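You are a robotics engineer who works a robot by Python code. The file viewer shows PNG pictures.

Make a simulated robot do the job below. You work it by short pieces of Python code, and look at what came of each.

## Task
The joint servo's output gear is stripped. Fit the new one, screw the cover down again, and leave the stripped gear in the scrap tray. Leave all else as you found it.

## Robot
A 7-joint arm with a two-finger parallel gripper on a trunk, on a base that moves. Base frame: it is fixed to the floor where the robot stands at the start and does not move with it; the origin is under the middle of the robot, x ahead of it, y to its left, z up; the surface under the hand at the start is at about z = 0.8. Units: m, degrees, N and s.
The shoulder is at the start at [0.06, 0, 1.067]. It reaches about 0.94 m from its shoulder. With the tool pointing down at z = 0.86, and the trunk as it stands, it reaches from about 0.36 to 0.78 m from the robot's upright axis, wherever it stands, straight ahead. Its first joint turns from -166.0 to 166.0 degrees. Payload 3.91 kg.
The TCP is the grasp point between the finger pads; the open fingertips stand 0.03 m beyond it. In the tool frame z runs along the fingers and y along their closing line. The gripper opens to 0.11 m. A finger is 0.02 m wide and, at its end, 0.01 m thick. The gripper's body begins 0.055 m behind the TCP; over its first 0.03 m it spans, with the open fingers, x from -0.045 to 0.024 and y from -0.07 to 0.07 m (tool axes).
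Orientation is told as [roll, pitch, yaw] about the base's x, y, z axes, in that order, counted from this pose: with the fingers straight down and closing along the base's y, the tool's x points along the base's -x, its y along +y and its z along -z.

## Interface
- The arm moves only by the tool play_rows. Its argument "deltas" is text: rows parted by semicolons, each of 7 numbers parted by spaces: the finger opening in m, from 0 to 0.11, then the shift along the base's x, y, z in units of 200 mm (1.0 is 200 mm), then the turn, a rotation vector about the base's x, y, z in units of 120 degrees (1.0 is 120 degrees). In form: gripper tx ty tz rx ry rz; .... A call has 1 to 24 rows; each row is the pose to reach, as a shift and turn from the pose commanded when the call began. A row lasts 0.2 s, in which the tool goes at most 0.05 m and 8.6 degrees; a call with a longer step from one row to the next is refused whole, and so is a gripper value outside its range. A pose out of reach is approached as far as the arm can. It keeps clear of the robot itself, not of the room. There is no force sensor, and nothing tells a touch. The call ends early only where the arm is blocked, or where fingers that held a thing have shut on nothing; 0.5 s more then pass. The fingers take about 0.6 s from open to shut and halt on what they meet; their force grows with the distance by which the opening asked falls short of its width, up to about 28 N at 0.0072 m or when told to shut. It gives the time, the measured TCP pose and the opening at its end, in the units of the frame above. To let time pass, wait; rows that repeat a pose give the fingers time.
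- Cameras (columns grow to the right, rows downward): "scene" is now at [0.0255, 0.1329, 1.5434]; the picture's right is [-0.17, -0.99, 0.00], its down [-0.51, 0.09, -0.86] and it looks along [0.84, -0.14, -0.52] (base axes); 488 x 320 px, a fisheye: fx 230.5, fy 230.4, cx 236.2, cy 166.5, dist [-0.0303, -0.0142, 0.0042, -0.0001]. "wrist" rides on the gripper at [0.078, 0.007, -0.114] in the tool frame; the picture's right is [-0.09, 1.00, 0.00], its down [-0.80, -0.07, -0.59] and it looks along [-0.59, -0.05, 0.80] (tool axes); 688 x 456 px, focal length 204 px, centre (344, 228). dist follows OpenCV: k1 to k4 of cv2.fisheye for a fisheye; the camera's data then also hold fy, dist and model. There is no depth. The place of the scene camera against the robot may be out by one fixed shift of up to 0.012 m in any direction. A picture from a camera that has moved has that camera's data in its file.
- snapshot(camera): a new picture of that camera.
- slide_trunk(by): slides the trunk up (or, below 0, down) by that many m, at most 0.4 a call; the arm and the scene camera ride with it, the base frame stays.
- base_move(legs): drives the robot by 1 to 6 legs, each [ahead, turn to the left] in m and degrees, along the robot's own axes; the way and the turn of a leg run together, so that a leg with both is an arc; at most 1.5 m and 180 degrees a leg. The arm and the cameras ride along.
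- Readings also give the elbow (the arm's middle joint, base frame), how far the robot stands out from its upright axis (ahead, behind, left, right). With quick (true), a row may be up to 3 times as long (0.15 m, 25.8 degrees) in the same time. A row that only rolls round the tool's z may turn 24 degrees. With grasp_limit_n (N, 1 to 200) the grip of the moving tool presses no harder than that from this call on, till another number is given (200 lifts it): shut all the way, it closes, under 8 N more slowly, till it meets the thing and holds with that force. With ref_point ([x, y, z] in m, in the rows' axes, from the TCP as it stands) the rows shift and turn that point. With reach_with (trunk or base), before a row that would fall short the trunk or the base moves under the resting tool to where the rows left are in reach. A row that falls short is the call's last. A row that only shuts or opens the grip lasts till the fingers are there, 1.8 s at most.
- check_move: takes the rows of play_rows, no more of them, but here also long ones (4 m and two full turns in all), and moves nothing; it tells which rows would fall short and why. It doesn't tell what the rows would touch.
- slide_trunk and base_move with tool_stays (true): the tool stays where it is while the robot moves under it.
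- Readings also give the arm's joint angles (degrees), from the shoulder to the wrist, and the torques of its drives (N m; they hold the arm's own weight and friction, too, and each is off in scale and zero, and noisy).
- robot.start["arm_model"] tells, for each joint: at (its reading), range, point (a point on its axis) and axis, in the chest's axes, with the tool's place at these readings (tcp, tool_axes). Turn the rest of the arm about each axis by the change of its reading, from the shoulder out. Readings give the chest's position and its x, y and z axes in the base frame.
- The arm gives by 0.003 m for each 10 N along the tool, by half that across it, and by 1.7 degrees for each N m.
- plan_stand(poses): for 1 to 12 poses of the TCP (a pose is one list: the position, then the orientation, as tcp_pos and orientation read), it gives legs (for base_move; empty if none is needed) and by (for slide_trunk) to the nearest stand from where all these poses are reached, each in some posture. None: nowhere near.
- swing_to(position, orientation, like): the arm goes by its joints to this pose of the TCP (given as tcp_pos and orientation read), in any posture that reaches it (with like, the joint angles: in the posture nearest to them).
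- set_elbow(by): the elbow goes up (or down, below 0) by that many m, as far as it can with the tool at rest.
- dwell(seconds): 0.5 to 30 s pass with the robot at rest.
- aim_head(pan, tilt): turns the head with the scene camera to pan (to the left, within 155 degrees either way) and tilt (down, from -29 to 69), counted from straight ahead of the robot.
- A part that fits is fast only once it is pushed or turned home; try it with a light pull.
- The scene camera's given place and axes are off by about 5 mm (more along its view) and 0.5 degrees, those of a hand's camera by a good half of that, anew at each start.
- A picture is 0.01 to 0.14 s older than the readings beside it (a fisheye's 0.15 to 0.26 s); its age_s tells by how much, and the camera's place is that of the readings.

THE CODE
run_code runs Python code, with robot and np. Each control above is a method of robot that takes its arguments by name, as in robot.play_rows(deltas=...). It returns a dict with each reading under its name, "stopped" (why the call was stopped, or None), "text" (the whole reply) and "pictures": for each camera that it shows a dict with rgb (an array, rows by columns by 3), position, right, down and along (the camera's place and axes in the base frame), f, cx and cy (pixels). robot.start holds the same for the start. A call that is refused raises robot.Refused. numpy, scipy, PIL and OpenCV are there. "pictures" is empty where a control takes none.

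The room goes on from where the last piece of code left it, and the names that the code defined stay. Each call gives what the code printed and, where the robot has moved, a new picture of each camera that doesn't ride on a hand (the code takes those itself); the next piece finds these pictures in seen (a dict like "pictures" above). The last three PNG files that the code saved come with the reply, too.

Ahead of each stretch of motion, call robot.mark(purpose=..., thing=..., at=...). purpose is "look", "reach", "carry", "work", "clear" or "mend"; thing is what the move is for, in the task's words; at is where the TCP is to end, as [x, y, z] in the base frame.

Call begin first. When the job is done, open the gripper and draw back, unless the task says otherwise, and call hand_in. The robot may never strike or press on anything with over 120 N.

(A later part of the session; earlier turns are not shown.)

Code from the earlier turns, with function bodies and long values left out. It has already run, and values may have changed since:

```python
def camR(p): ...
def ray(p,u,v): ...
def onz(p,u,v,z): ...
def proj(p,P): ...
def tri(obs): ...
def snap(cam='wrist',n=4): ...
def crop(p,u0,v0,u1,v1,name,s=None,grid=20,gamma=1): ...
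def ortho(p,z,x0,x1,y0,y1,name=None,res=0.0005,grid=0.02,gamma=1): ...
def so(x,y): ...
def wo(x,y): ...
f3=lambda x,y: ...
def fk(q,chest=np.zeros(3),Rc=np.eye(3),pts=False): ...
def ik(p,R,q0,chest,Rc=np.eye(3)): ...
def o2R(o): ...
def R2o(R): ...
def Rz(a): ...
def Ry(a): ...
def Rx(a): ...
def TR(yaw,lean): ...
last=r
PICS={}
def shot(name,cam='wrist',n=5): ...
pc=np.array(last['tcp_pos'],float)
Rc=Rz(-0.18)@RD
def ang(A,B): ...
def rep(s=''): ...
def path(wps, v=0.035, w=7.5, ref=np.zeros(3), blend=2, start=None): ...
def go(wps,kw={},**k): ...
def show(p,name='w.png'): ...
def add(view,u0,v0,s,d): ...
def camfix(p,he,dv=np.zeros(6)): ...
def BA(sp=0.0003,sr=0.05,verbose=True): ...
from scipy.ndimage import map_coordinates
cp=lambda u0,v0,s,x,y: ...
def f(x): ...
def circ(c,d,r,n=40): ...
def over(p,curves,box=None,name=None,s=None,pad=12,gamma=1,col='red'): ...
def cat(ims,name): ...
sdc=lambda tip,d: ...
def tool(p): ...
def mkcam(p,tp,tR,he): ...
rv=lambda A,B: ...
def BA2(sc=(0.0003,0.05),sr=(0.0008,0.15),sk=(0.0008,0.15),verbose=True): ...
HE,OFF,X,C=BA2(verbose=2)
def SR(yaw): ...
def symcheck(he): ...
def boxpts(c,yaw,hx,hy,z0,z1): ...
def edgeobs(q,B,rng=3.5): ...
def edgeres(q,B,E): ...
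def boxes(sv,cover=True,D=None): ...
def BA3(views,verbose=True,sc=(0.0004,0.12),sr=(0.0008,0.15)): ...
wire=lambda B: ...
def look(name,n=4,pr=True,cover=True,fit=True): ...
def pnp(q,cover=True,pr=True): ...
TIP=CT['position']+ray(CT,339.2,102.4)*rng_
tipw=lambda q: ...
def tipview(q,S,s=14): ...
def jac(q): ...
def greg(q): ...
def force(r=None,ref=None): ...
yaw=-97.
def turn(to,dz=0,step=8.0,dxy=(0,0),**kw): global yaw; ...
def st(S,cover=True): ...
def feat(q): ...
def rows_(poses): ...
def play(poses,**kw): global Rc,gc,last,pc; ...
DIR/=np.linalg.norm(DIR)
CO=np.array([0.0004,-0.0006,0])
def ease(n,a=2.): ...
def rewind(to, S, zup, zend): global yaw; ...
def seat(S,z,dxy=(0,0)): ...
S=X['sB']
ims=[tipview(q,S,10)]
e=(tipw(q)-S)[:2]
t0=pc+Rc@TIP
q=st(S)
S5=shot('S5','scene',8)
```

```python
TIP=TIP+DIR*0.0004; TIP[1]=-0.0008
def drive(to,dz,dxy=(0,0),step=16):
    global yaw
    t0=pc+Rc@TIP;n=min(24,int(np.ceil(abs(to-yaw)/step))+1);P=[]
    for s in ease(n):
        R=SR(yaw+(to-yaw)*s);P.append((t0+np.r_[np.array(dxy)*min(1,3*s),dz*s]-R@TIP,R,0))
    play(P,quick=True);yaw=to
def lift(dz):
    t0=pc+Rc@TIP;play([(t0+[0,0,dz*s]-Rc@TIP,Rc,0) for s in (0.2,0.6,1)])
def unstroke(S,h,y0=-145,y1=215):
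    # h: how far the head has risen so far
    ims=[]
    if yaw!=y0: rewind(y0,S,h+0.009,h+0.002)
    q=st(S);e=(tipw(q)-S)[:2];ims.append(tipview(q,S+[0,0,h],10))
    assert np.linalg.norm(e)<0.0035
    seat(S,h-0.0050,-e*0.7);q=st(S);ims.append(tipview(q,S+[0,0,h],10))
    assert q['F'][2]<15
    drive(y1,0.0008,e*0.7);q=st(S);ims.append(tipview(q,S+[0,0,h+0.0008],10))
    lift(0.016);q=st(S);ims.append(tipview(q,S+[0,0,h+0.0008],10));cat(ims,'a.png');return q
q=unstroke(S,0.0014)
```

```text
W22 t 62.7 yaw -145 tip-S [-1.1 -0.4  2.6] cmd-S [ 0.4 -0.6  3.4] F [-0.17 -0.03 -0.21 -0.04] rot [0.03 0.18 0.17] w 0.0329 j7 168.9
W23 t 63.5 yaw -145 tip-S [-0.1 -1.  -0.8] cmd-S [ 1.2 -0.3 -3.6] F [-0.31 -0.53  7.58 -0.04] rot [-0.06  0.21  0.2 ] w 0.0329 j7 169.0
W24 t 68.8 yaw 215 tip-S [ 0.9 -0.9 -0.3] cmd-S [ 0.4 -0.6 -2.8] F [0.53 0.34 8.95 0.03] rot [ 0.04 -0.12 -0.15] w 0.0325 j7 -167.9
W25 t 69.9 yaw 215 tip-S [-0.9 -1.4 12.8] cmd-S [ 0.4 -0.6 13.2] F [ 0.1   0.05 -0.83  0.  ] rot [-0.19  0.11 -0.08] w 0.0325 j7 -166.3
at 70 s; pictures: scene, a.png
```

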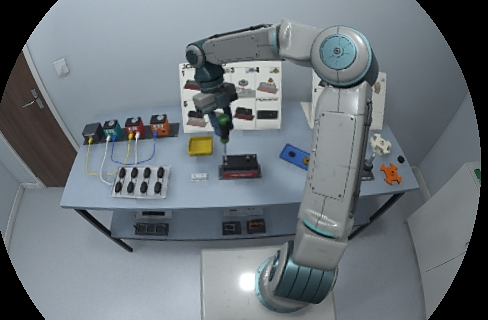

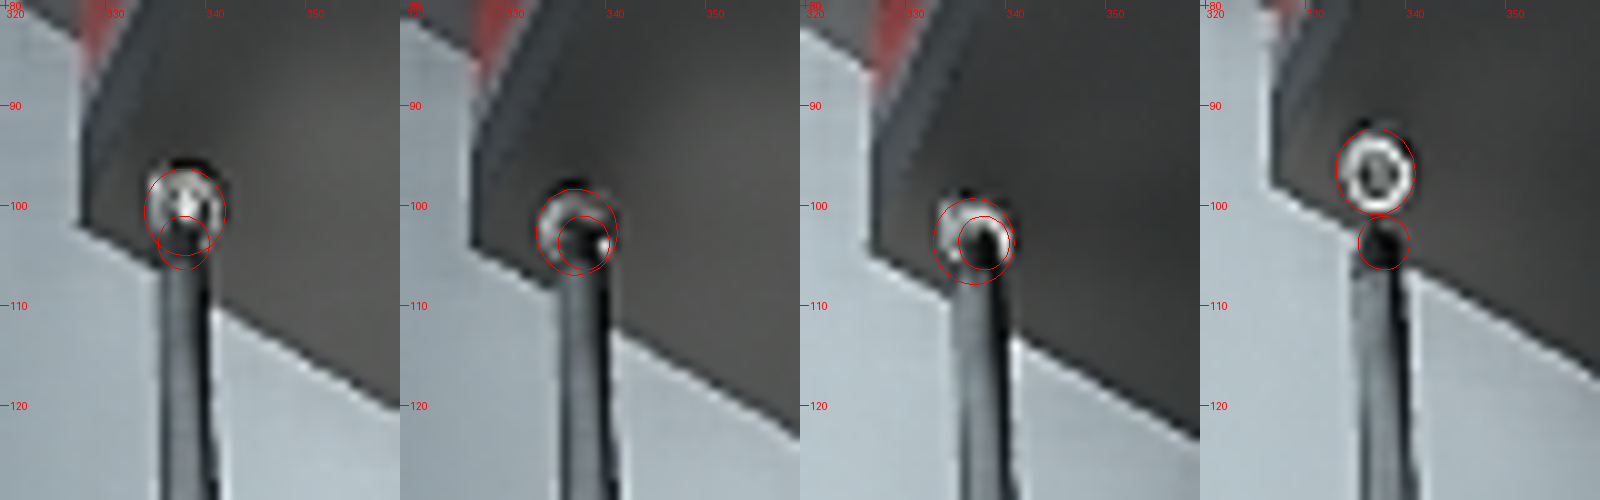

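```python
q=unstroke(S,0.0022)
```

```text
W26 t 74.8 yaw -145 tip-S [-0.1 -1.4  3.6] cmd-S [ 0.4 -0.6  4.2] F [-0.15  0.27  0.53 -0.05] rot [ 0.06  0.12 -0.13] w 0.0325 j7 170.4
W27 t 75.5 yaw -145 tip-S [-0.2 -1.3 -0.1] cmd-S [ 0.5  0.4 -2.8] F [ 0.06 -0.94  9.38 -0.03] rot [-0.27  0.08  0.02] w 0.0325 j7 170.8
W28 t 80.7 yaw 215 tip-S [ 0.8 -0.5  0.6] cmd-S [ 0.4 -0.6 -2. ] F [0.57 0.59 8.79 0.02] rot [-0.08 -0.22 -0.32] w 0.032 j7 -166.0
W29 t 81.7 yaw 215 tip-S [ 0.1 -1.  13.6] cmd-S [ 0.4 -0.6 14. ] F [ 0.06  0.16 -0.23 -0.03] rot [-0.06 -0.11  0.18] w 0.032 j7 -167.0
at 82 s; pictures: scene, a.png
```

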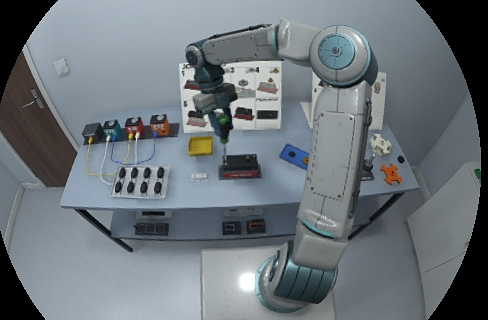

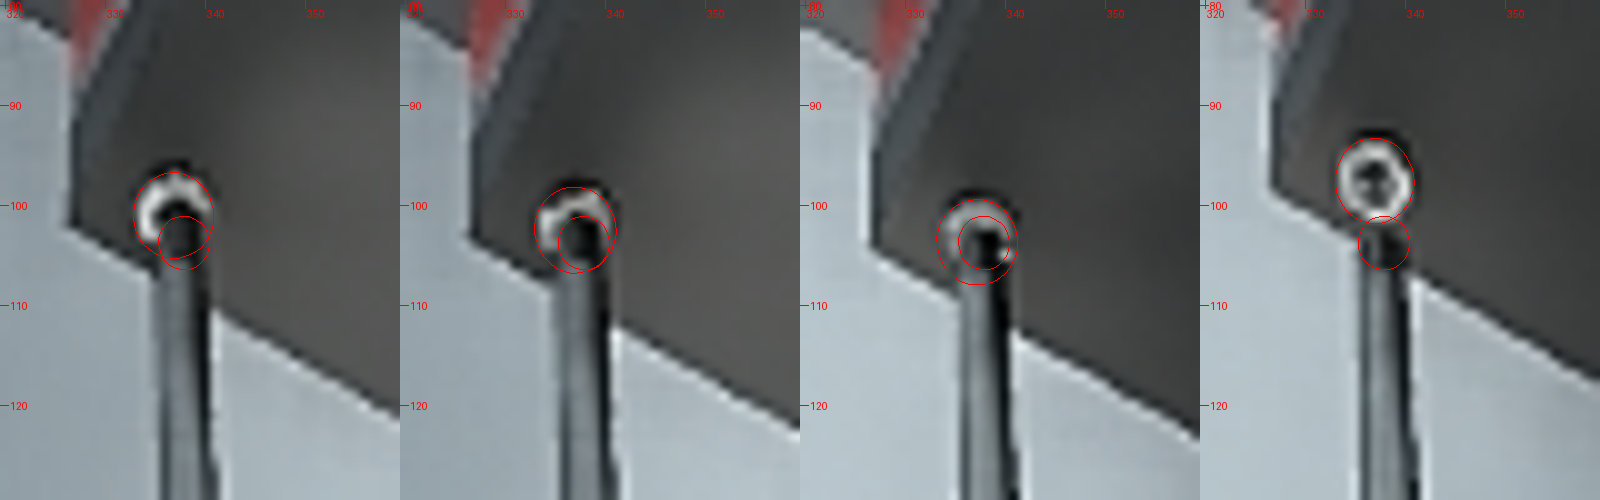

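```python
cat([over(C[v],sdc(tipw(C[v]),C[v]['tR']@DIR),box=(312,85,372,250),s=6,gamma=0.7) for v in ['W7','W21','W25','W29']],'a.png')
for v in ['W7','W16','W17','W21','W22','W25','W26','W29']: print(v,feat(C[v]))
```

```text
W7 [340.14 159.61 438.71 335.17   6.08]
W16 [338.57 159.76 457.28 336.42   6.  ]
W17 [338.39 159.16 455.81 336.54   6.  ]
W21 [337.97 159.35 452.39 336.99   5.  ]
W22 [338.22 158.74 443.35 336.87   4.23]
W25 [338.13 158.68 438.22 337.4    4.  ]
W26 [338.14 158.06 443.74 337.4    3.57]
W29 [338.23 158.16 438.13 337.54   3.  ]
at 82 s; pictures: a.png
```

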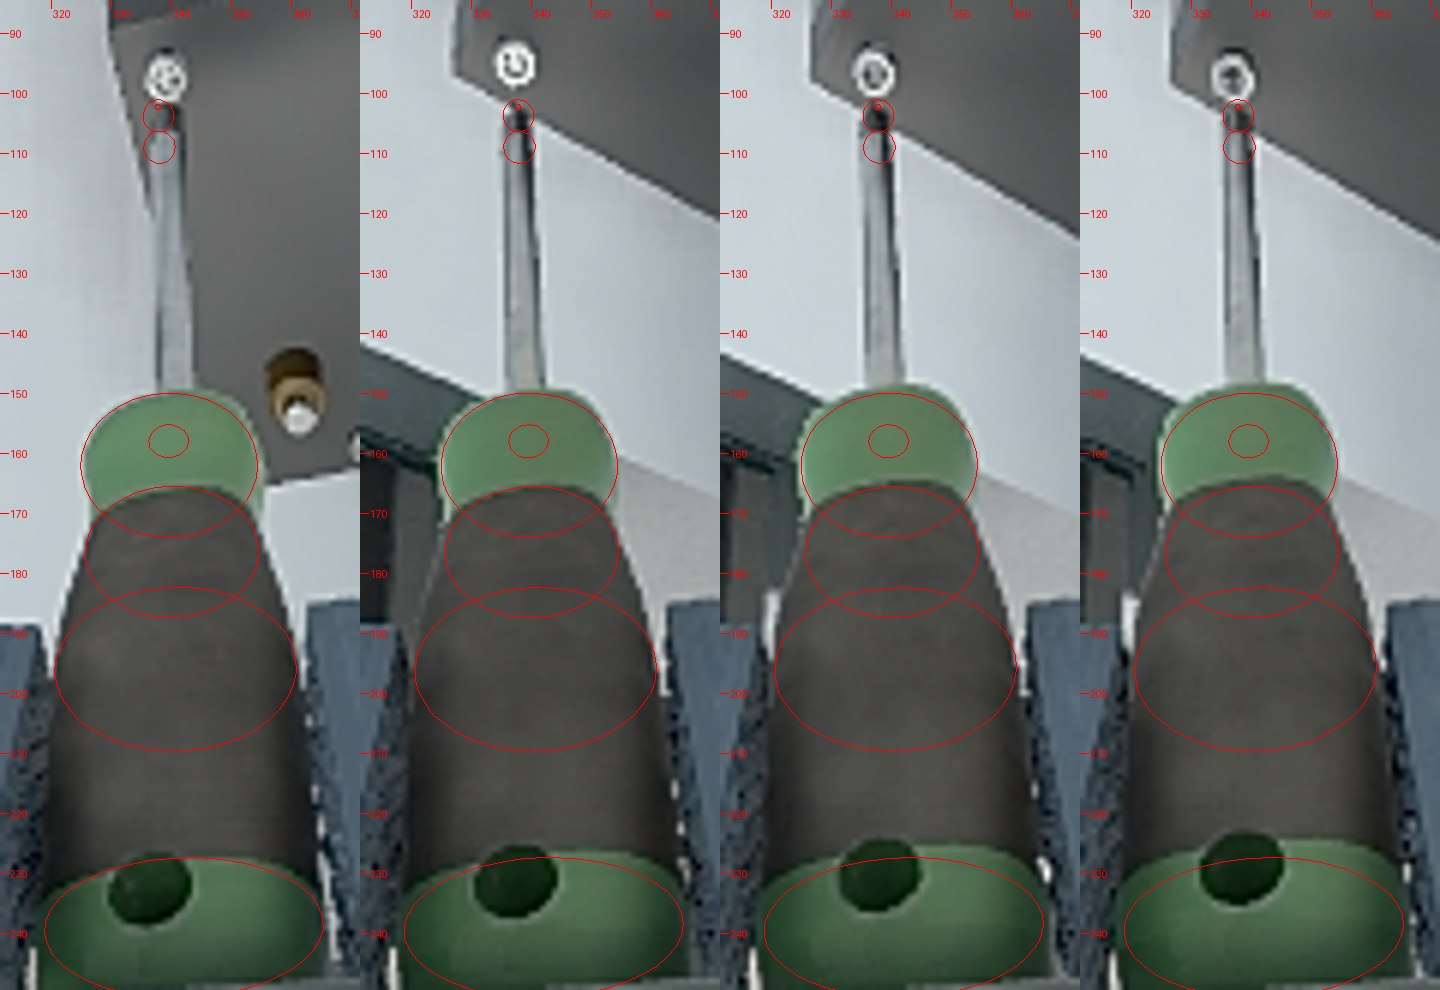

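```python
def rewind(to,S,zup,zend):
    global yaw
    t0=pc+Rc@TIP;T=S+CO;P=[]
    n=min(24,int(np.ceil(abs(to-yaw)/16))+3)
    for i,s in enumerate(ease(n,3.5)):
        R=SR(yaw+(to-yaw)*s);t=t0+(T+[0,0,zup]-t0)*s;t[2]+=(zend-zup)*np.interp(i,[n-5,n-4,n-2,n-1],[0,.15,.85,1]);P.append((t-R@TIP,R,0))
    play(P,quick=True);yaw=to
def unstroke(S,h,y0=-145,y1=215):
    ims=[]
    if yaw!=y0: rewind(y0,S,h+0.009,h+0.003)
    q=st(S);e=(tipw(q)-S)[:2];ims.append(tipview(q,S+[0,0,h],10));print(feat(q))
    assert np.linalg.norm(e)<0.0035
    seat(S,h-0.0050,-e*0.6);q=st(S);ims.append(tipview(q,S+[0,0,h],10))
    assert q['F'][2]<15
    drive(y1,0.0008,e*0.6);q=st(S);ims.append(tipview(q,S+[0,0,h+0.0008],10))
    lift(0.016);q=st(S);ims.append(tipview(q,S+[0,0,h+0.0008],10));cat(ims,'a.png');print(feat(q));return q
q=unstroke(S,0.0030)
```

```text
W30 t 87.0 yaw -145 tip-S [-0.4 -1.8  4.8] cmd-S [ 0.4 -0.6  6. ] F [-0.17  0.15  0.01 -0.07] rot [-0.09  0.14  0.23] w 0.032 j7 170.2
[338.24 157.47 436.53 337.38   2.  ]
W31 t 88.0 yaw -145 tip-S [ 0.1 -0.7  1.7] cmd-S [ 0.7  0.5 -2. ] F [ 0.13 -0.35  9.   -0.02] rot [-0.28  0.18  0.12] w 0.032 j7 171.3
W32 t 93.2 yaw 215 tip-S [ 0.4 -0.5  1.6] cmd-S [ 0.4 -0.6 -1.2] F [ 0.13  0.63  8.32 -0.  ] rot [-0.2  -0.29 -0.1 ] w 0.0315 j7 -166.7
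W33 t 94.2 yaw 215 tip-S [ 0.6 -1.7 15. ] cmd-S [ 0.4 -0.6 14.8] F [ 0.04 -0.12 -1.58 -0.06] rot [-0.29 -0.15  0.08] w 0.0315 j7 -167.5
[338.37 157.46 432.91 338.2    2.  ]
at 94 s; pictures: scene, a.png
```

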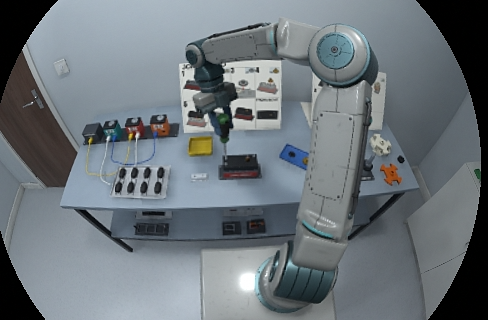

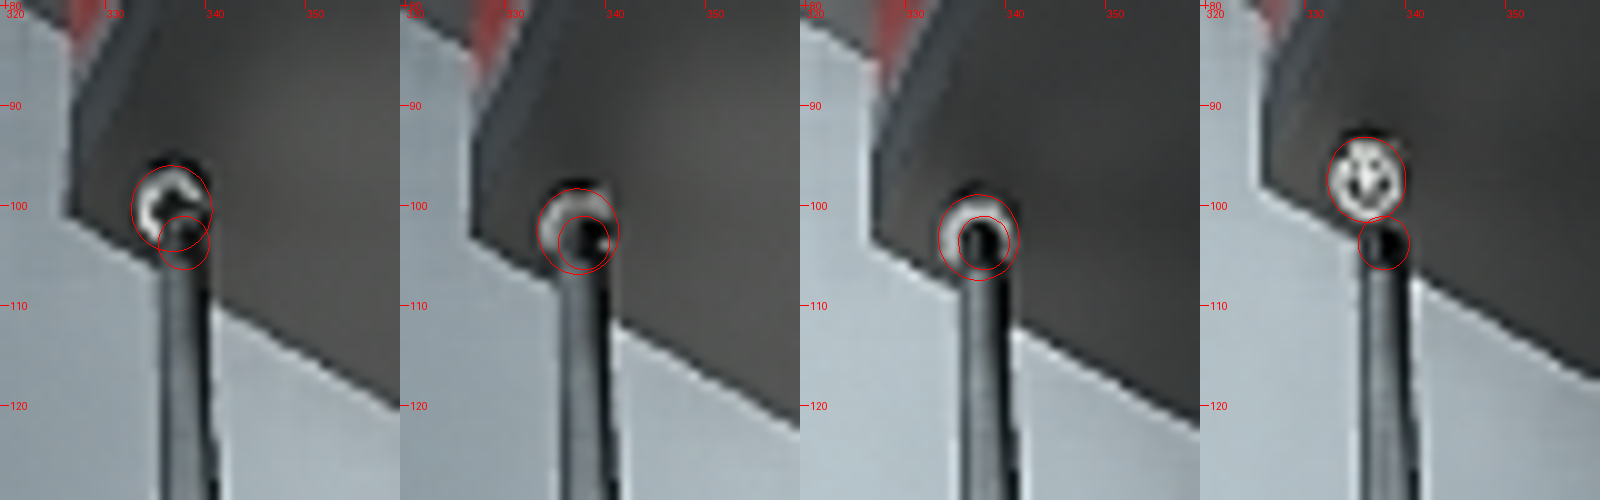

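```python
S6=shot('S6','scene',10)
cat([over(C[v],[],box=(295,140,385,255),s=9,gamma=0.6) for v in ['W16','W33']],'a.png')
cat([over(PICS[v],[],box=(195,85,255,172),s=11,gamma=0.6) for v in ['S5','S6']],'b.png')
```

```text
at 94 s; pictures: a.png, b.png
```

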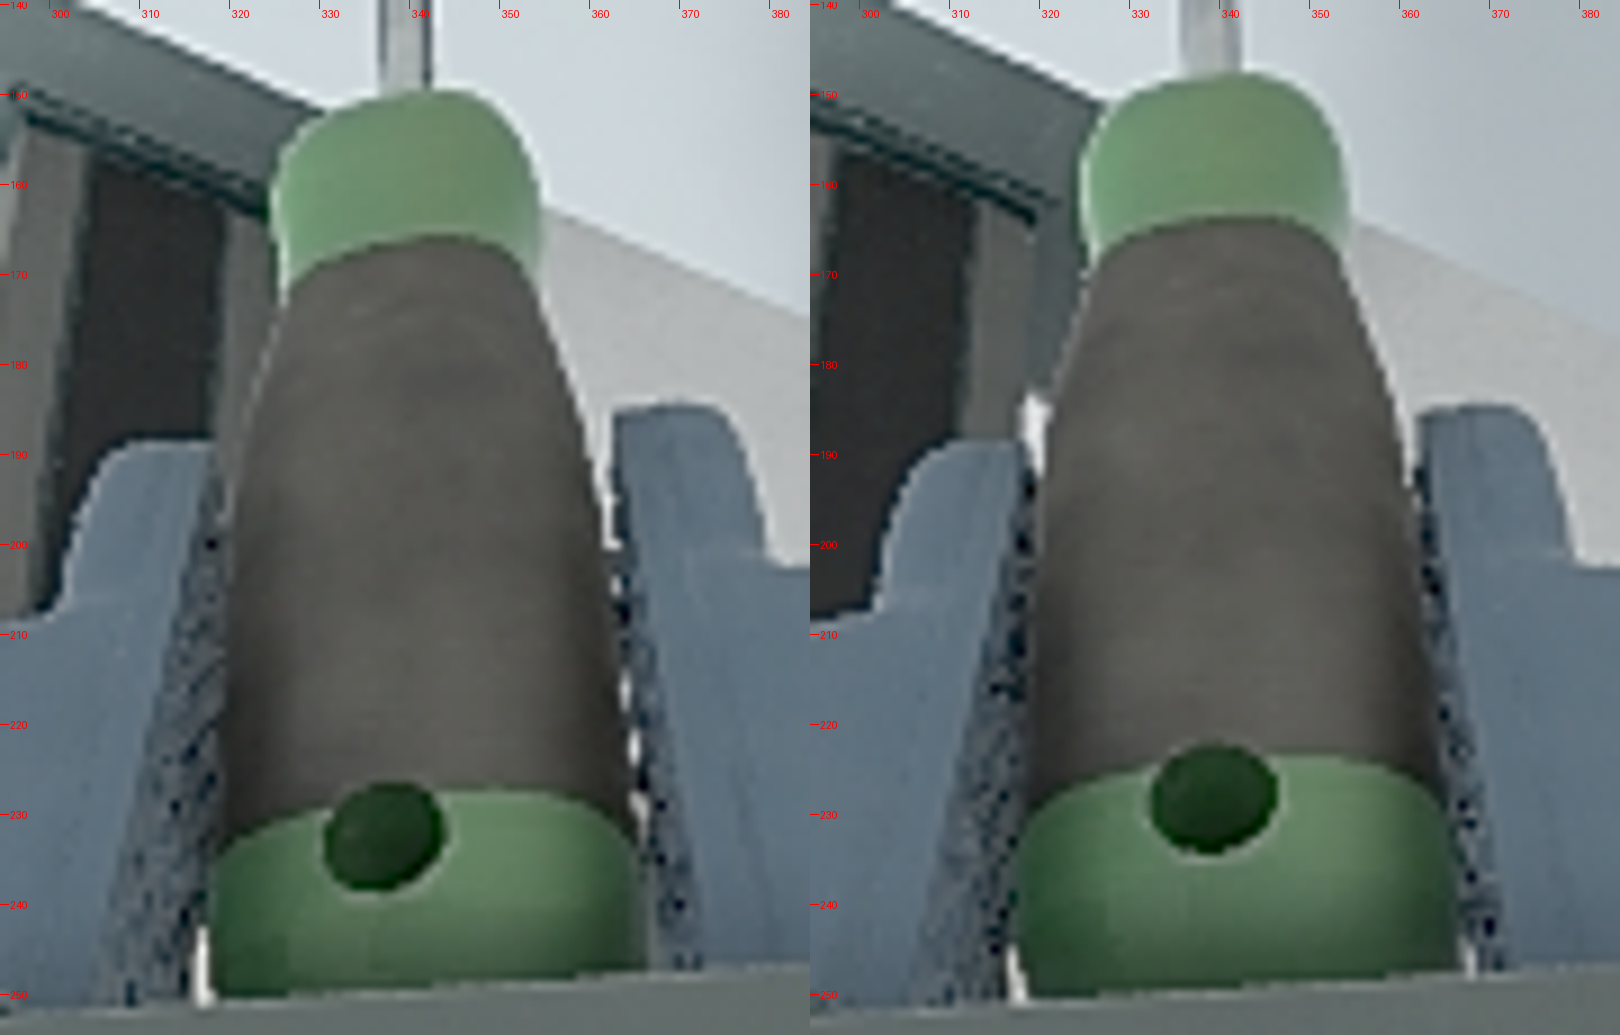

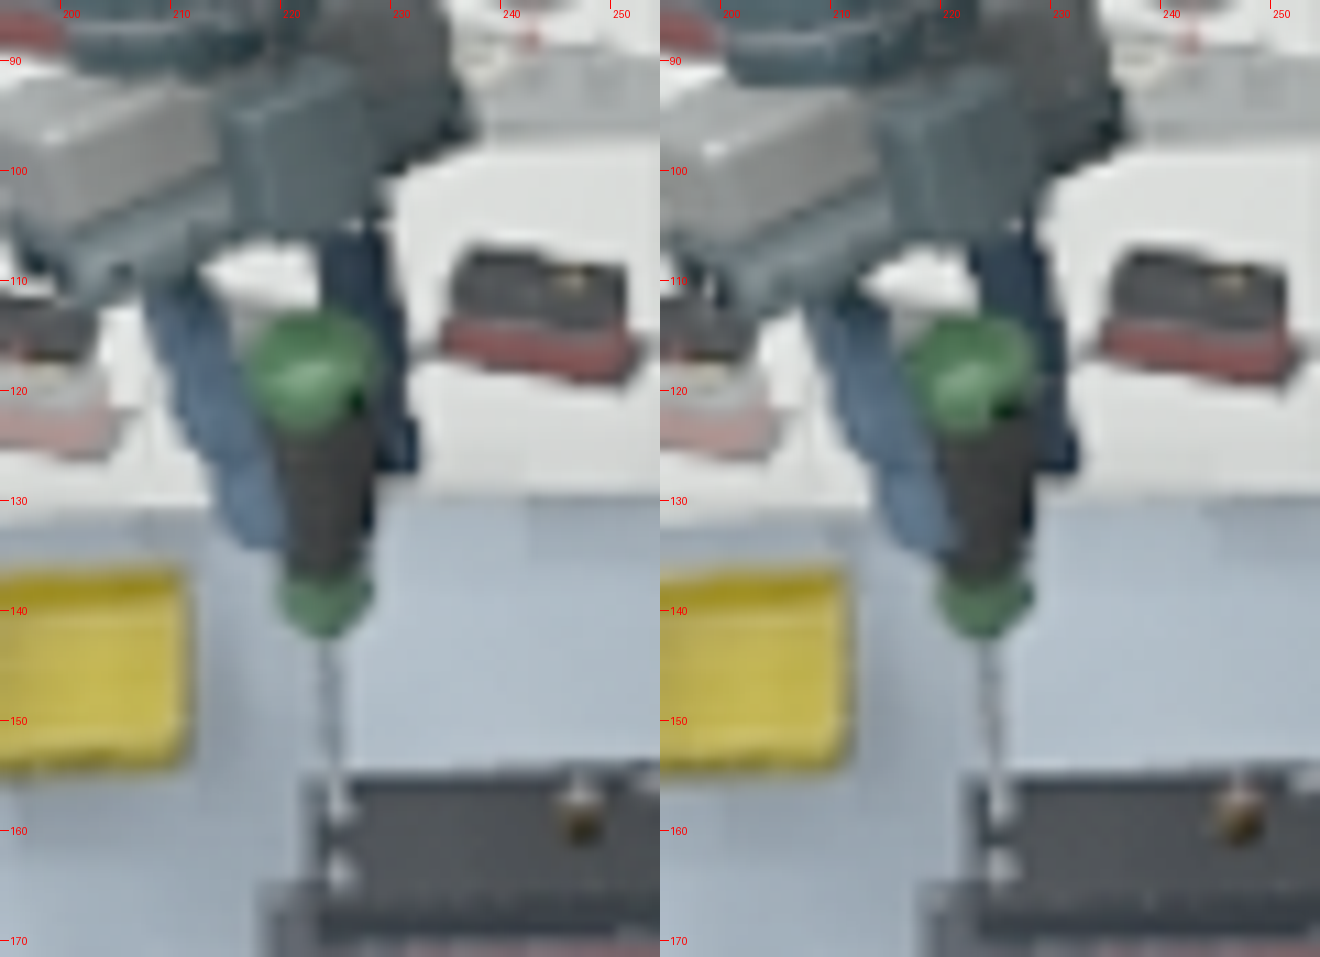

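```python
DIR=np.array([0.3255,-0.004,0.9455]);DIR/=np.linalg.norm(DIR)
def feat(q):
    a=q['rgb'].astype(float);g=(a[...,1]-np.maximum(a[...,0],a[...,2]))/(a[...,1]+10)
    def edge(u0,u1,v0,v1):
        m=g[v0:v1,u0:u1];top=np.percentile(m,85);return np.clip((m/top-0.2)/0.6,0,1).sum(0).mean()
    return np.array([156+edge(333,347,156,178),246-edge(349,356,212,246)]).round(2)
for v in ['W7','W16','W17','W21','W22','W25','W26','W29','W30','W33']: print(v,feat(C[v]))
q=unstroke(S,0.0038)
```

```text
W7 [167.4  227.61]
W16 [167.23 227.52]
W17 [166.66 227.06]
W21 [166.78 226.47]
W22 [166.12 226.01]
W25 [166.07 225.51]
W26 [165.34 225.11]
W29 [165.41 224.56]
W30 [164.79 224.14]
W33 [164.79 223.83]
W34 t 99.5 yaw -145 tip-S [-0.8 -1.3  6.2] cmd-S [ 0.4 -0.6  6.8] F [ 0.11 -0.08 -0.21 -0.05] rot [-0.22  0.03 -0.07] w 0.0315 j7 172.0
[164.08 223.39]
W35 t 100.5 yaw -145 tip-S [-0.1 -0.8  2.1] cmd-S [ 0.9  0.2 -1.2] F [-0.68 -0.35 10.73 -0.  ] rot [-0.38  0.19 -0.04] w 0.0315 j7 172.1
W36 t 105.7 yaw 215 tip-S [ 0.8 -0.5  2.3] cmd-S [ 0.4 -0.6 -0.4] F [0.11 0.48 8.05 0.02] rot [-0.1  -0.39 -0.09] w 0.0319 j7 -161.5
W37 t 106.9 yaw 215 tip-S [ 0.8 -1.1 16.5] cmd-S [ 0.4 -0.6 15.6] F [ 0.01  0.4   0.38 -0.04] rot [-0.13 -0.3  -0.14] w 0.0319 j7 -162.2
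[164.15 222.71]
at 107 s; pictures: scene, a.png
```

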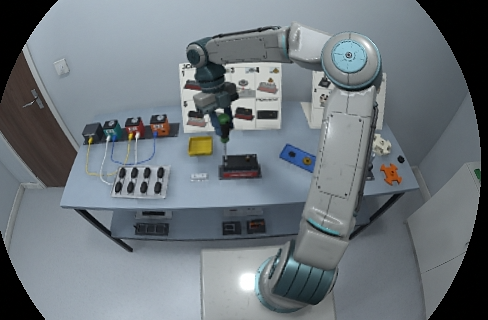

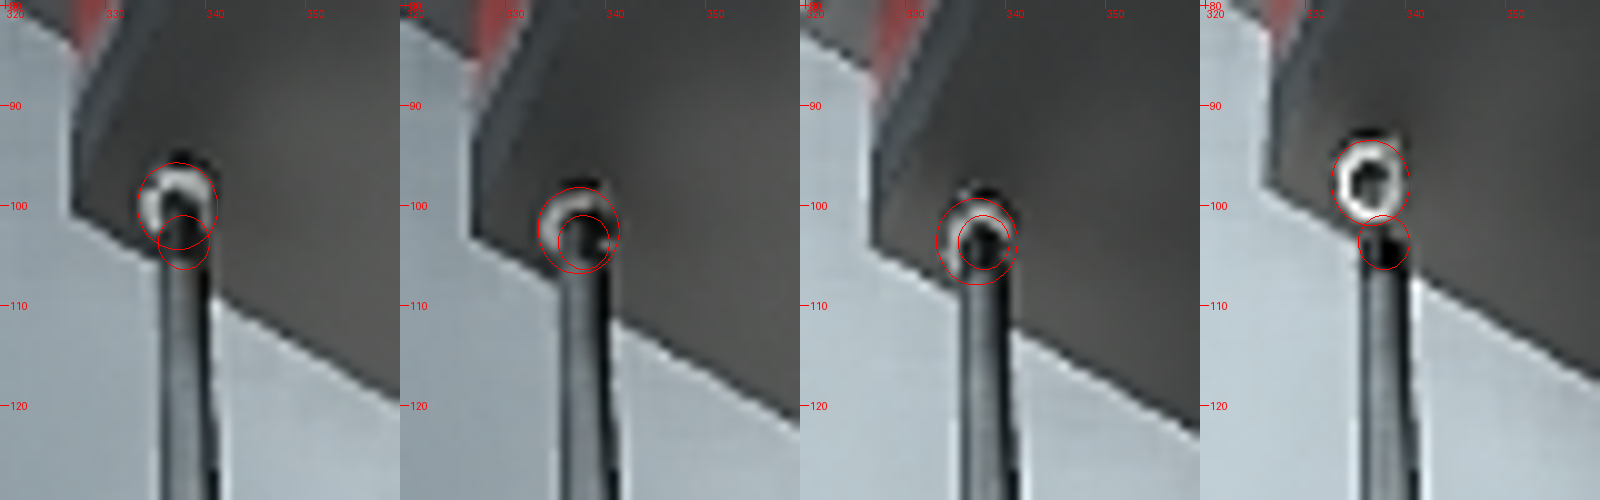

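```python
def updir(q):
    global DIR
    x=0.3432-(227.6-feat(q)[1])*0.0046; DIR=np.array([x,-0.004,np.sqrt(1-x*x)]);DIR/=np.linalg.norm(DIR)
updir(q);q=unstroke(S,0.0046)
```

```text
W38 t 112.1 yaw -145 tip-S [-0.4 -1.3  6.6] cmd-S [ 0.4 -0.6  7.6] F [ 0.04 -0.11 -0.63  0.03] rot [-0.11  0.11  0.2 ] w 0.0319 j7 172.5
[163.67 222.41]
W39 t 112.9 yaw -145 tip-S [-0.1 -0.5  2.5] cmd-S [ 0.6  0.2 -0.4] F [-0.41  0.16  9.02  0.03] rot [-0.17  0.11  0.13] w 0.0319 j7 172.8
W40 t 118.2 yaw 215 tip-S [ 0.8 -0.9  3.3] cmd-S [ 0.4 -0.6  0.4] F [ 0.38  0.38  8.21 -0.03] rot [ 0.   -0.25  0.05] w 0.0317 j7 -161.3
W41 t 119.4 yaw 215 tip-S [-0.2 -0.6 16.5] cmd-S [ 0.4 -0.6 16.4] F [-0.02  0.33  0.11 -0.05] rot [-0.15 -0.17  0.12] w 0.0317 j7 -161.8
[163.34 221.74]
at 119 s; pictures: scene, a.png
```

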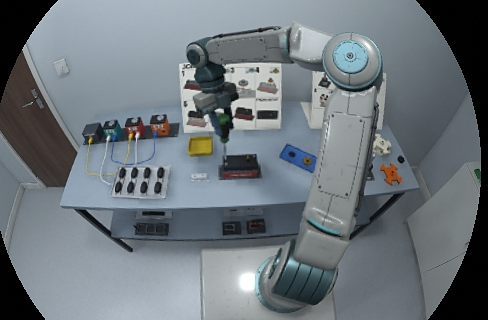

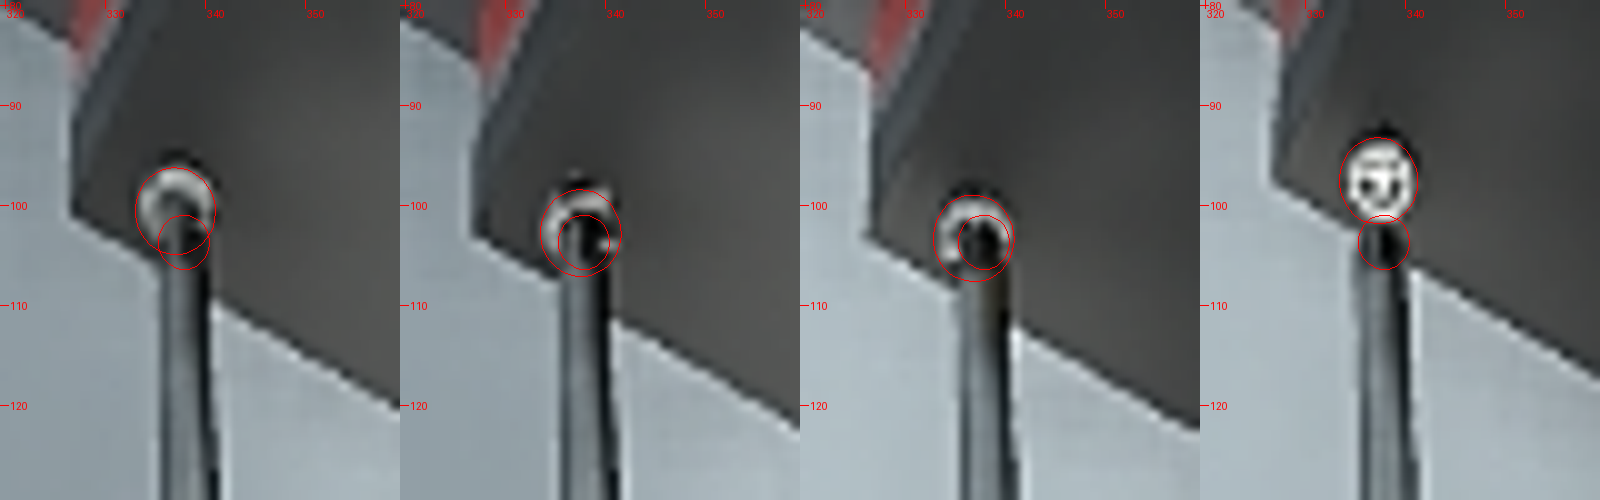

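```python
updir(q);q=unstroke(S,0.0054)
S7=shot('S7','scene',10)
cat([over(PICS[v],[],box=(205,100,250,172),s=11,gamma=0.6) for v in ['S5','S6','S7']],'b.png')
```

```text
W42 t 124.6 yaw -145 tip-S [-0.  -1.5  7.6] cmd-S [ 0.4 -0.6  8.4] F [-0.01 -0.12  0.23 -0.05] rot [-0.03  0.17 -0.23] w 0.0314 j7 173.1
[162.78 221.34]
W43 t 125.6 yaw -145 tip-S [ 0.1 -0.3  2.8] cmd-S [0.4 0.3 0.4] F [ 0.43 -0.12  8.8  -0.02] rot [-0.13 -0.02 -0.08] w 0.0313 j7 172.7
W44 t 130.9 yaw 215 tip-S [-0.  -0.8  3.4] cmd-S [ 0.4 -0.6  1.2] F [-0.19  0.28  5.12 -0.01] rot [-0.11 -0.17 -0.19] w 0.0316 j7 -160.8
W45 t 131.9 yaw 215 tip-S [ 0.  -1.  16.5] cmd-S [ 0.4 -0.6 17.2] F [ 0.17  0.08 -0.23 -0.01] rot [-0.14 -0.1  -0.07] w 0.0316 j7 -161.6
[162.55 220.67]
at 132 s; pictures: scene, a.png, b.png
```

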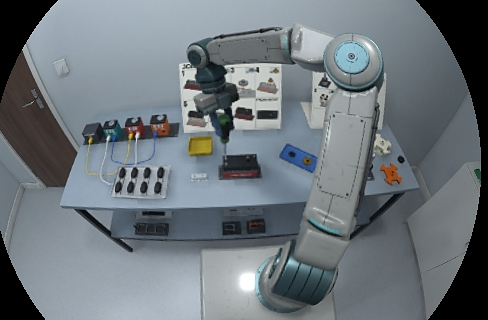

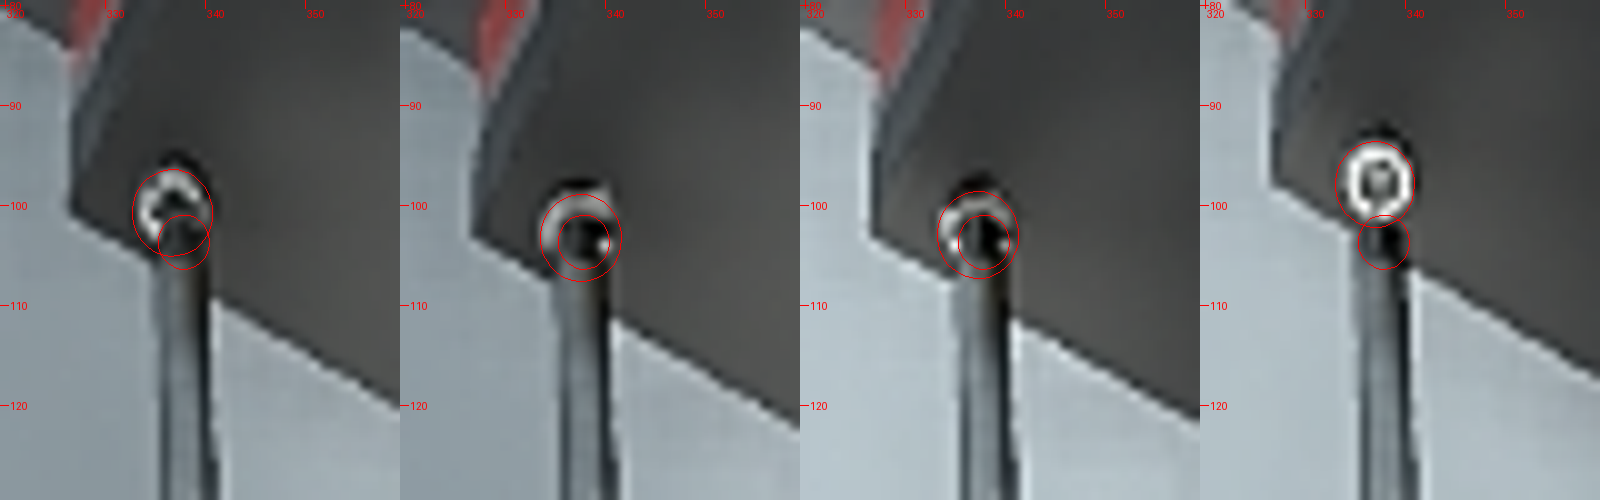

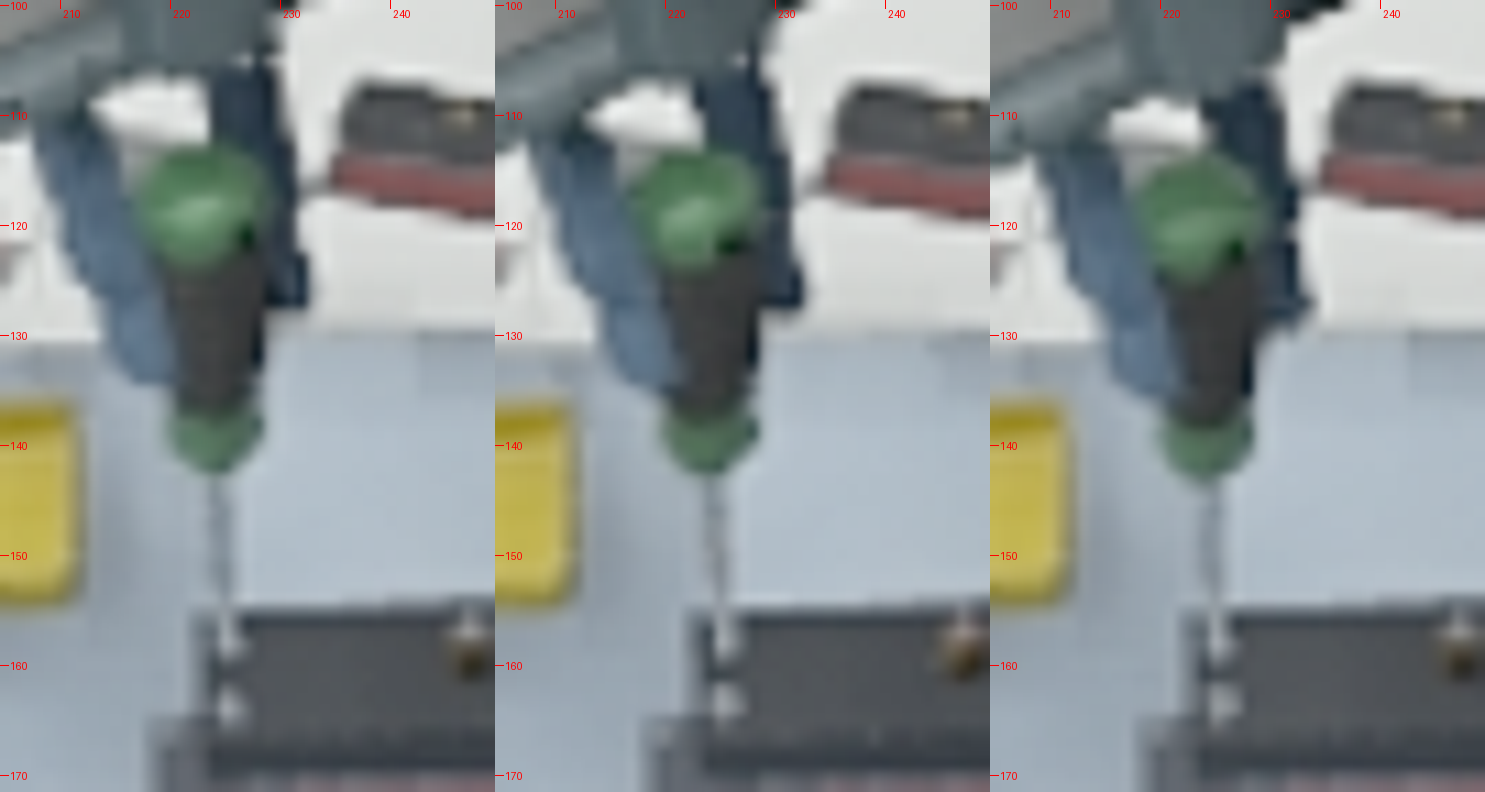

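```python
updir(q);q=unstroke(S,0.0057);print(last['trunk travel left (down, up)'],last['chest position'])
```

```text
W46 t 137.0 yaw -145 tip-S [-0.7 -0.3  7.5] cmd-S [ 0.4 -0.6  8.7] F [-0.09  0.33 -0.5   0.02] rot [-0.16  0.22  0.2 ] w 0.0316 j7 172.4
[161.86 220.42]
W47 t 137.8 yaw -145 tip-S [-0.4 -0.4  3.8] cmd-S [ 0.8 -0.4  0.7] F [-0.5   0.15  9.06  0.02] rot [-0.25  0.11 -0.19] w 0.0316 j7 172.8
W48 t 143.1 yaw 215 tip-S [ 0.5 -1.3  3.6] cmd-S [ 0.4 -0.6  1.5] F [ 0.44  0.06  6.16 -0.04] rot [-0.15  0.04 -0.05] w 0.0316 j7 -160.5
W49 t 144.0 yaw 215 tip-S [-1.7 -1.8 17.1] cmd-S [ 0.4 -0.6 17.5] F [-0.08  0.26 -0.17  0.02] rot [-0.15  0.16 -0.06] w 0.0316 j7 -161.1
[161.77 219.72]
[-0.512, 0.098] [0.0056, 0.3751, 1.0659]
at 144 s; pictures: scene, a.png
```

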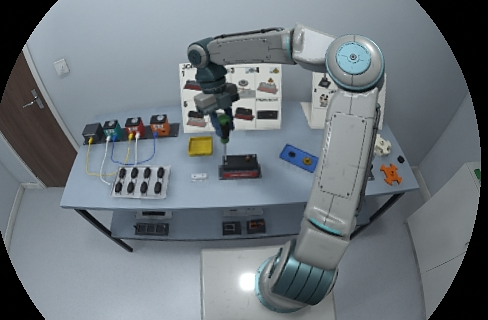

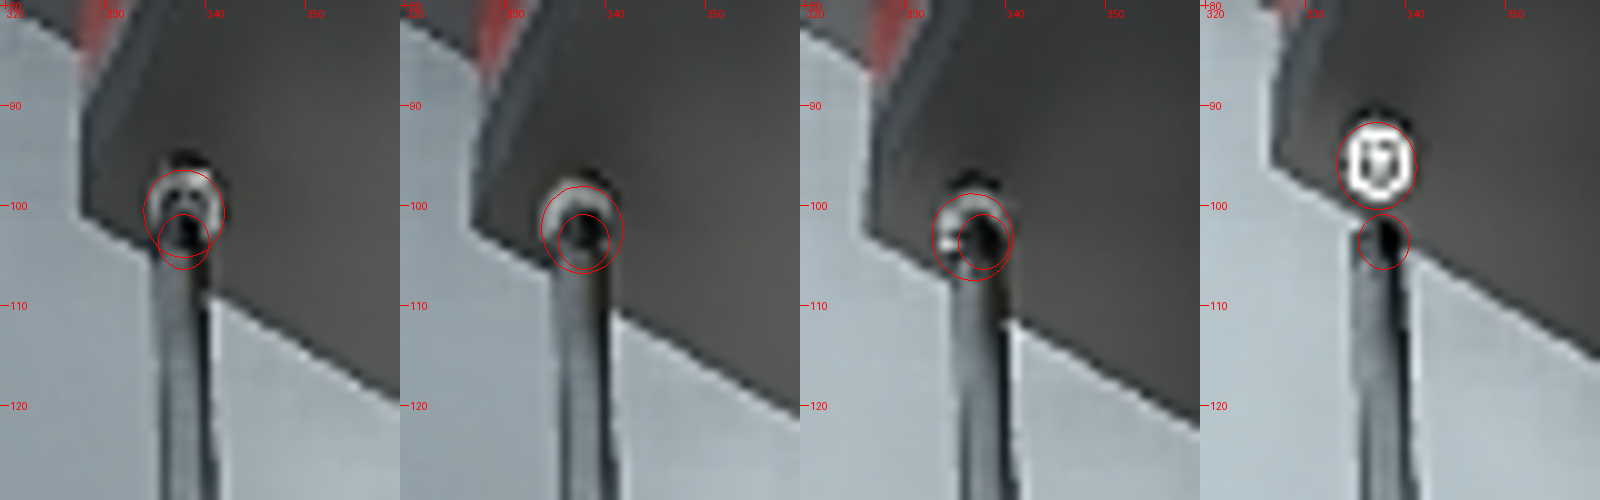

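```python
def transfer(S,to,zend,ztop=0.906):
    global yaw
    t0=pc+Rc@TIP;T=S+CO+[0,0,zend];P=[]
    n=min(24,max(12,int(np.ceil(abs(to-yaw)/16))+3))
    for s in ease(n,3.5):
        R=SR(yaw+(to-yaw)*s);u=np.clip((s-0.08)/0.8,0,1);u=u*u*(3-2*u);t=t0+(T-t0)*u
        t[2]+=(ztop-t[2])*min(1,1.35*np.sin(np.pi*s));P.append((t-R@TIP,R,0))
    play(P,quick=True);yaw=to
updir(q);S=X['sA']
robot.mark(purpose='carry',thing='screwdriver to the right cover screw',at=list(S-SR(-90)@TIP))
transfer(S,-90,0.006);q=st(S);print(feat(q),DIR)
cat([tipview(q,S),over(q,sdc(tipw(q),q['tR']@DIR),box=(312,85,372,250),s=6,gamma=0.7)],'a.png')
```

```text
W50 t 149.0 yaw -90 tip-S [-0.4 -0.   5.3] cmd-S [ 0.4 -0.6  6. ] F [ 0.22 -0.11 -0.38 -0.02] rot [ 0.08  0.18 -0.19] w 0.0316 j7 121.2
[161.45 219.5 ] [ 0.3069 -0.004   0.9517]
at 149 s; pictures: scene, a.png
```

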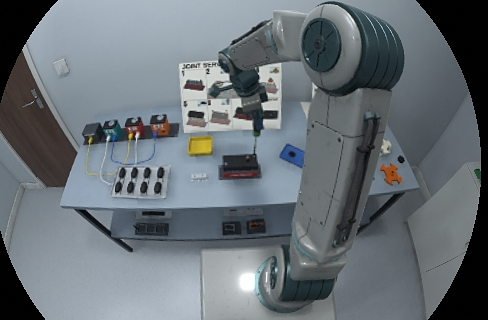

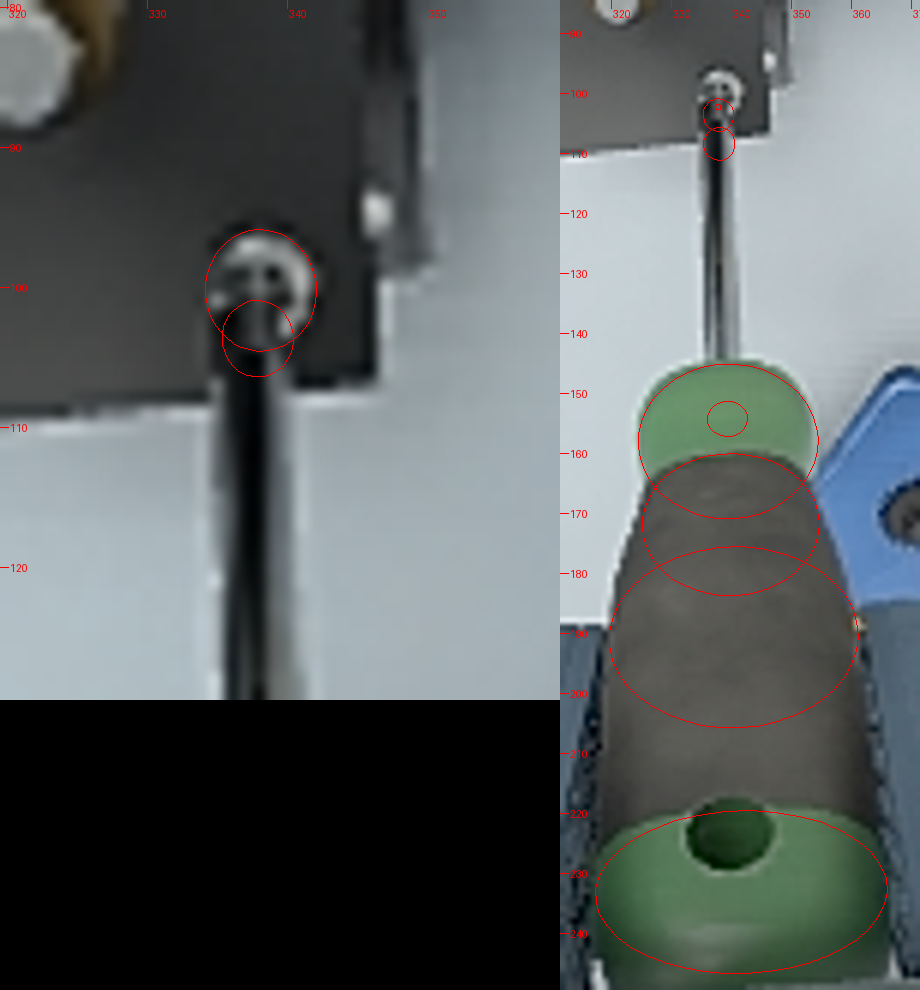

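```python
robot.mark(purpose='work',thing='right cover screw',at=list(S-SR(205)@TIP))
def unstroke(S,h,y0=-145,y1=215,up=0.012):
    ims=[]
    if yaw!=y0: rewind(y0,S,h+0.007,h+0.003)
    q=st(S);e=(tipw(q)-S)[:2];ims.append(tipview(q,S+[0,0,h],10))
    assert np.linalg.norm(e)<0.0035
    seat(S,h-0.0050,-e*0.6);q=st(S);ims.append(tipview(q,S+[0,0,h],10))
    assert 3<q['F'][2]<15
    drive(y1,0.0008*(y1-y0)/360,e*0.6);q=st(S);ims.append(tipview(q,S+[0,0,h+0.0008],10))
    lift(up);q=st(S);ims.append(tipview(q,S+[0,0,h+0.0008],10));cat(ims,'a.png');print(feat(q));return q
q=unstroke(S,0,-90,205)
updir(q);q=unstroke(S,0.0007,-155,205)
```

```text
W51 t 149.0 yaw -90 tip-S [-0.4 -0.   5.3] cmd-S [ 0.4 -0.6  6. ] F [ 0.22 -0.11 -0.38 -0.02] rot [ 0.08  0.18 -0.19] w 0.0316 j7 121.2
W52 t 149.9 yaw -90 tip-S [ 0.3 -1.  -0.2] cmd-S [ 0.6 -0.6 -5. ] F [ 0.17 -0.   11.16  0.01] rot [-0.03 -0.31 -0.09] w 0.0316 j7 121.8
W53 t 154.4 yaw 205 tip-S [ 2.5 -0.1  0.8] cmd-S [ 0.4 -0.6 -4.3] F [ 1.37  0.58 14.81 -0.08] rot [ 0.23 -0.7  -0.06] w 0.0316 j7 -154.6
W54 t 155.4 yaw 205 tip-S [ 0.2 -0.4  7.4] cmd-S [ 0.4 -0.6  7.7] F [ 0.16  0.19 -0.   -0.02] rot [ 0.1  -0.1   0.09] w 0.0316 j7 -155.1
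[161.81 218.46]
W55 t 160.7 yaw -155 tip-S [ 0.  -1.5  3.6] cmd-S [ 0.4 -0.6  3.7] F [ 0.2   0.05 -0.56  0.02] rot [ 0.08  0.27 -0.19] w 0.0316 j7 170.9
W56 t 161.4 yaw -155 tip-S [ 1.3 -0.3  0.4] cmd-S [ 0.4  0.3 -4.3] F [ 0.87  0.29 13.67 -0.04] rot [ 0.03 -0.38 -0.07] w 0.0316 j7 171.0
W57 t 166.6 yaw 205 tip-S [2.3 0.3 0.7] cmd-S [ 0.4 -0.6 -3.5] F [ 0.84  0.93 11.89  0.02] rot [ 0.09 -0.59 -0.31] w 0.0316 j7 -152.0
W58 t 167.5 yaw 205 tip-S [-0.2 -0.6  7.5] cmd-S [ 0.4 -0.6  8.5] F [ 0.05  0.38 -0.08 -0.05] rot [-0.16  0.05  0.18] w 0.0316 j7 -152.6
[161.39 217.68]
at 167 s; pictures: scene, a.png
```

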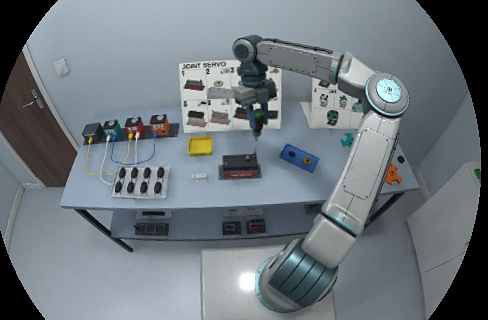

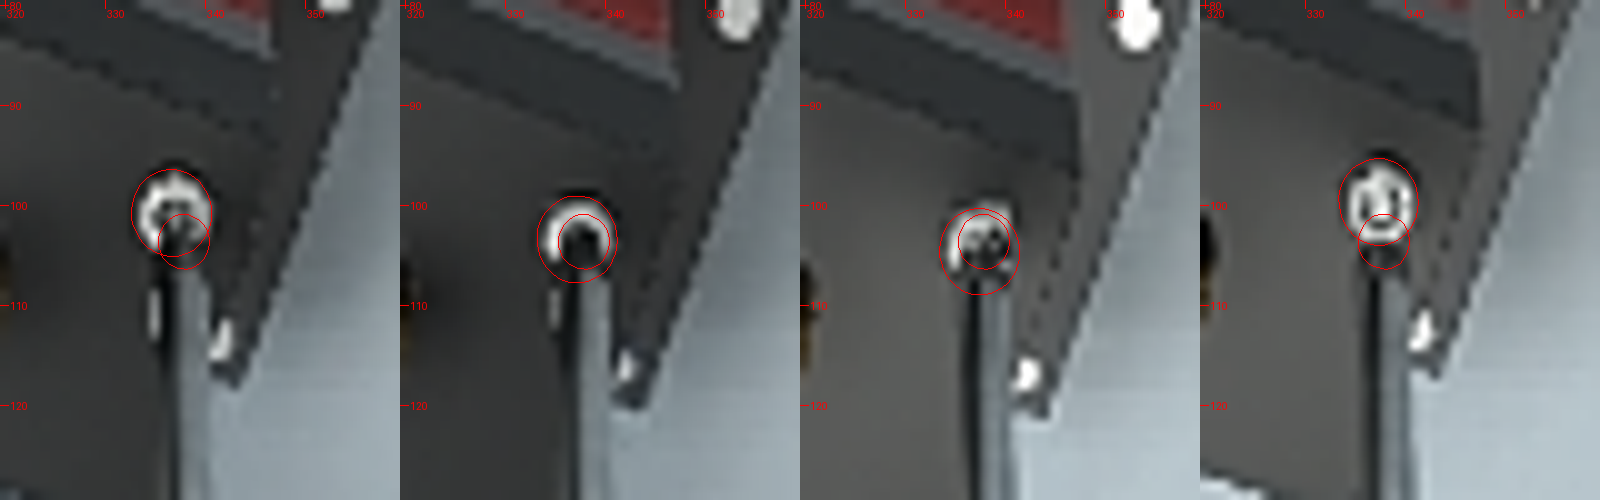

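```python
def headfit(q,S,h0):
    g=q['rgb'].astype(float).mean(2);best=[]
    t=np.linspace(0,2*np.pi,40,endpoint=False)
    def ring(c,r): uv=proj(q,c+r*np.c_[np.cos(t),np.sin(t),0*t]);return map_coordinates(np.minimum(g,150),[uv[:,1],uv[:,0]],order=1).mean()
    hs=np.arange(-0.004,0.012,0.0001);sc=[ring(S+[0,0,h],0.0034)+ring(S+[0,0,h],0.003)-2*ring(S+[0,0,h],0.005) for h in hs]
    return round(hs[int(np.argmax(sc))]*1000,1),round(max(sc))
for v in ['W1','W4','W7','W14','W16','W21','W25','W29','W33','W37','W41','W45','W49','W50','W52','W53','W54','W55','W56','W57','W58']:
    print(v,'A',headfit(C[v],X['sA'],0),'B',headfit(C[v],X['sB'],0))
def headview(q,S,hs=(0,),s=14,r=14):
    u=proj(q,S).round().astype(int);return over(q,[circ(S+[0,0,h],[0,0,1],0.0045) for h in hs],box=(u[0]-r,max(0,u[1]-r),u[0]+r,u[1]+r),s=s,gamma=0.7)
cat([headview(C[v],X['sB'],(0.005,)) for v in ('W50','W54','W58')]+[headview(C['W49'],X['sA'])],'a.png')
```

```text
W1 A (np.float64(1.1), 118) B (np.float64(0.8), 134)
W4 A (np.float64(-0.2), 124) B (np.float64(-0.6), 62)
W7 A (np.float64(0.7), 117) B (np.float64(0.6), 148)
W14 A (np.float64(-0.4), 106) B (np.float64(0.6), 71)
W16 A (np.float64(-0.1), 103) B (np.float64(1.0), 145)
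W21 A (np.float64(0.2), 140) B (np.float64(1.7), 153)
W25 A (np.float64(0.5), 158) B (np.float64(2.8), 139)
W29 A (np.float64(0.5), 165) B (np.float64(3.0), 140)
W33 A (np.float64(0.7), 154) B (np.float64(4.2), 145)
W37 A (np.float64(0.9), 165) B (np.float64(4.0), 117)
W41 A (np.float64(0.4), 151) B (np.float64(5.6), 144)
W45 A (np.float64(0.8), 173) B (np.float64(5.0), 136)
W49 A (np.float64(0.4), 123) B (np.float64(4.9), 136)
W50 A (np.float64(-0.7), 99) B (np.float64(-4.0), 0)
W52 A (np.float64(-1.5), 43) B (np.float64(-4.0), 0)
W53 A (np.float64(-1.6), 47) B (np.float64(4.8), 128)
W54 A (np.float64(1.4), 158) B (np.float64(4.5), 132)
W55 A (np.float64(1.1), 145) B (np.float64(4.5), 130)
W56 A (np.float64(0.6), 120) B (np.float64(4.7), 113)
W57 A (np.float64(-1.8), 60) B (np.float64(4.2), 139)
W58 A (np.float64(2.5), 143) B (np.float64(4.2), 126)
at 167 s; pictures: none, as the robot has not moved
```

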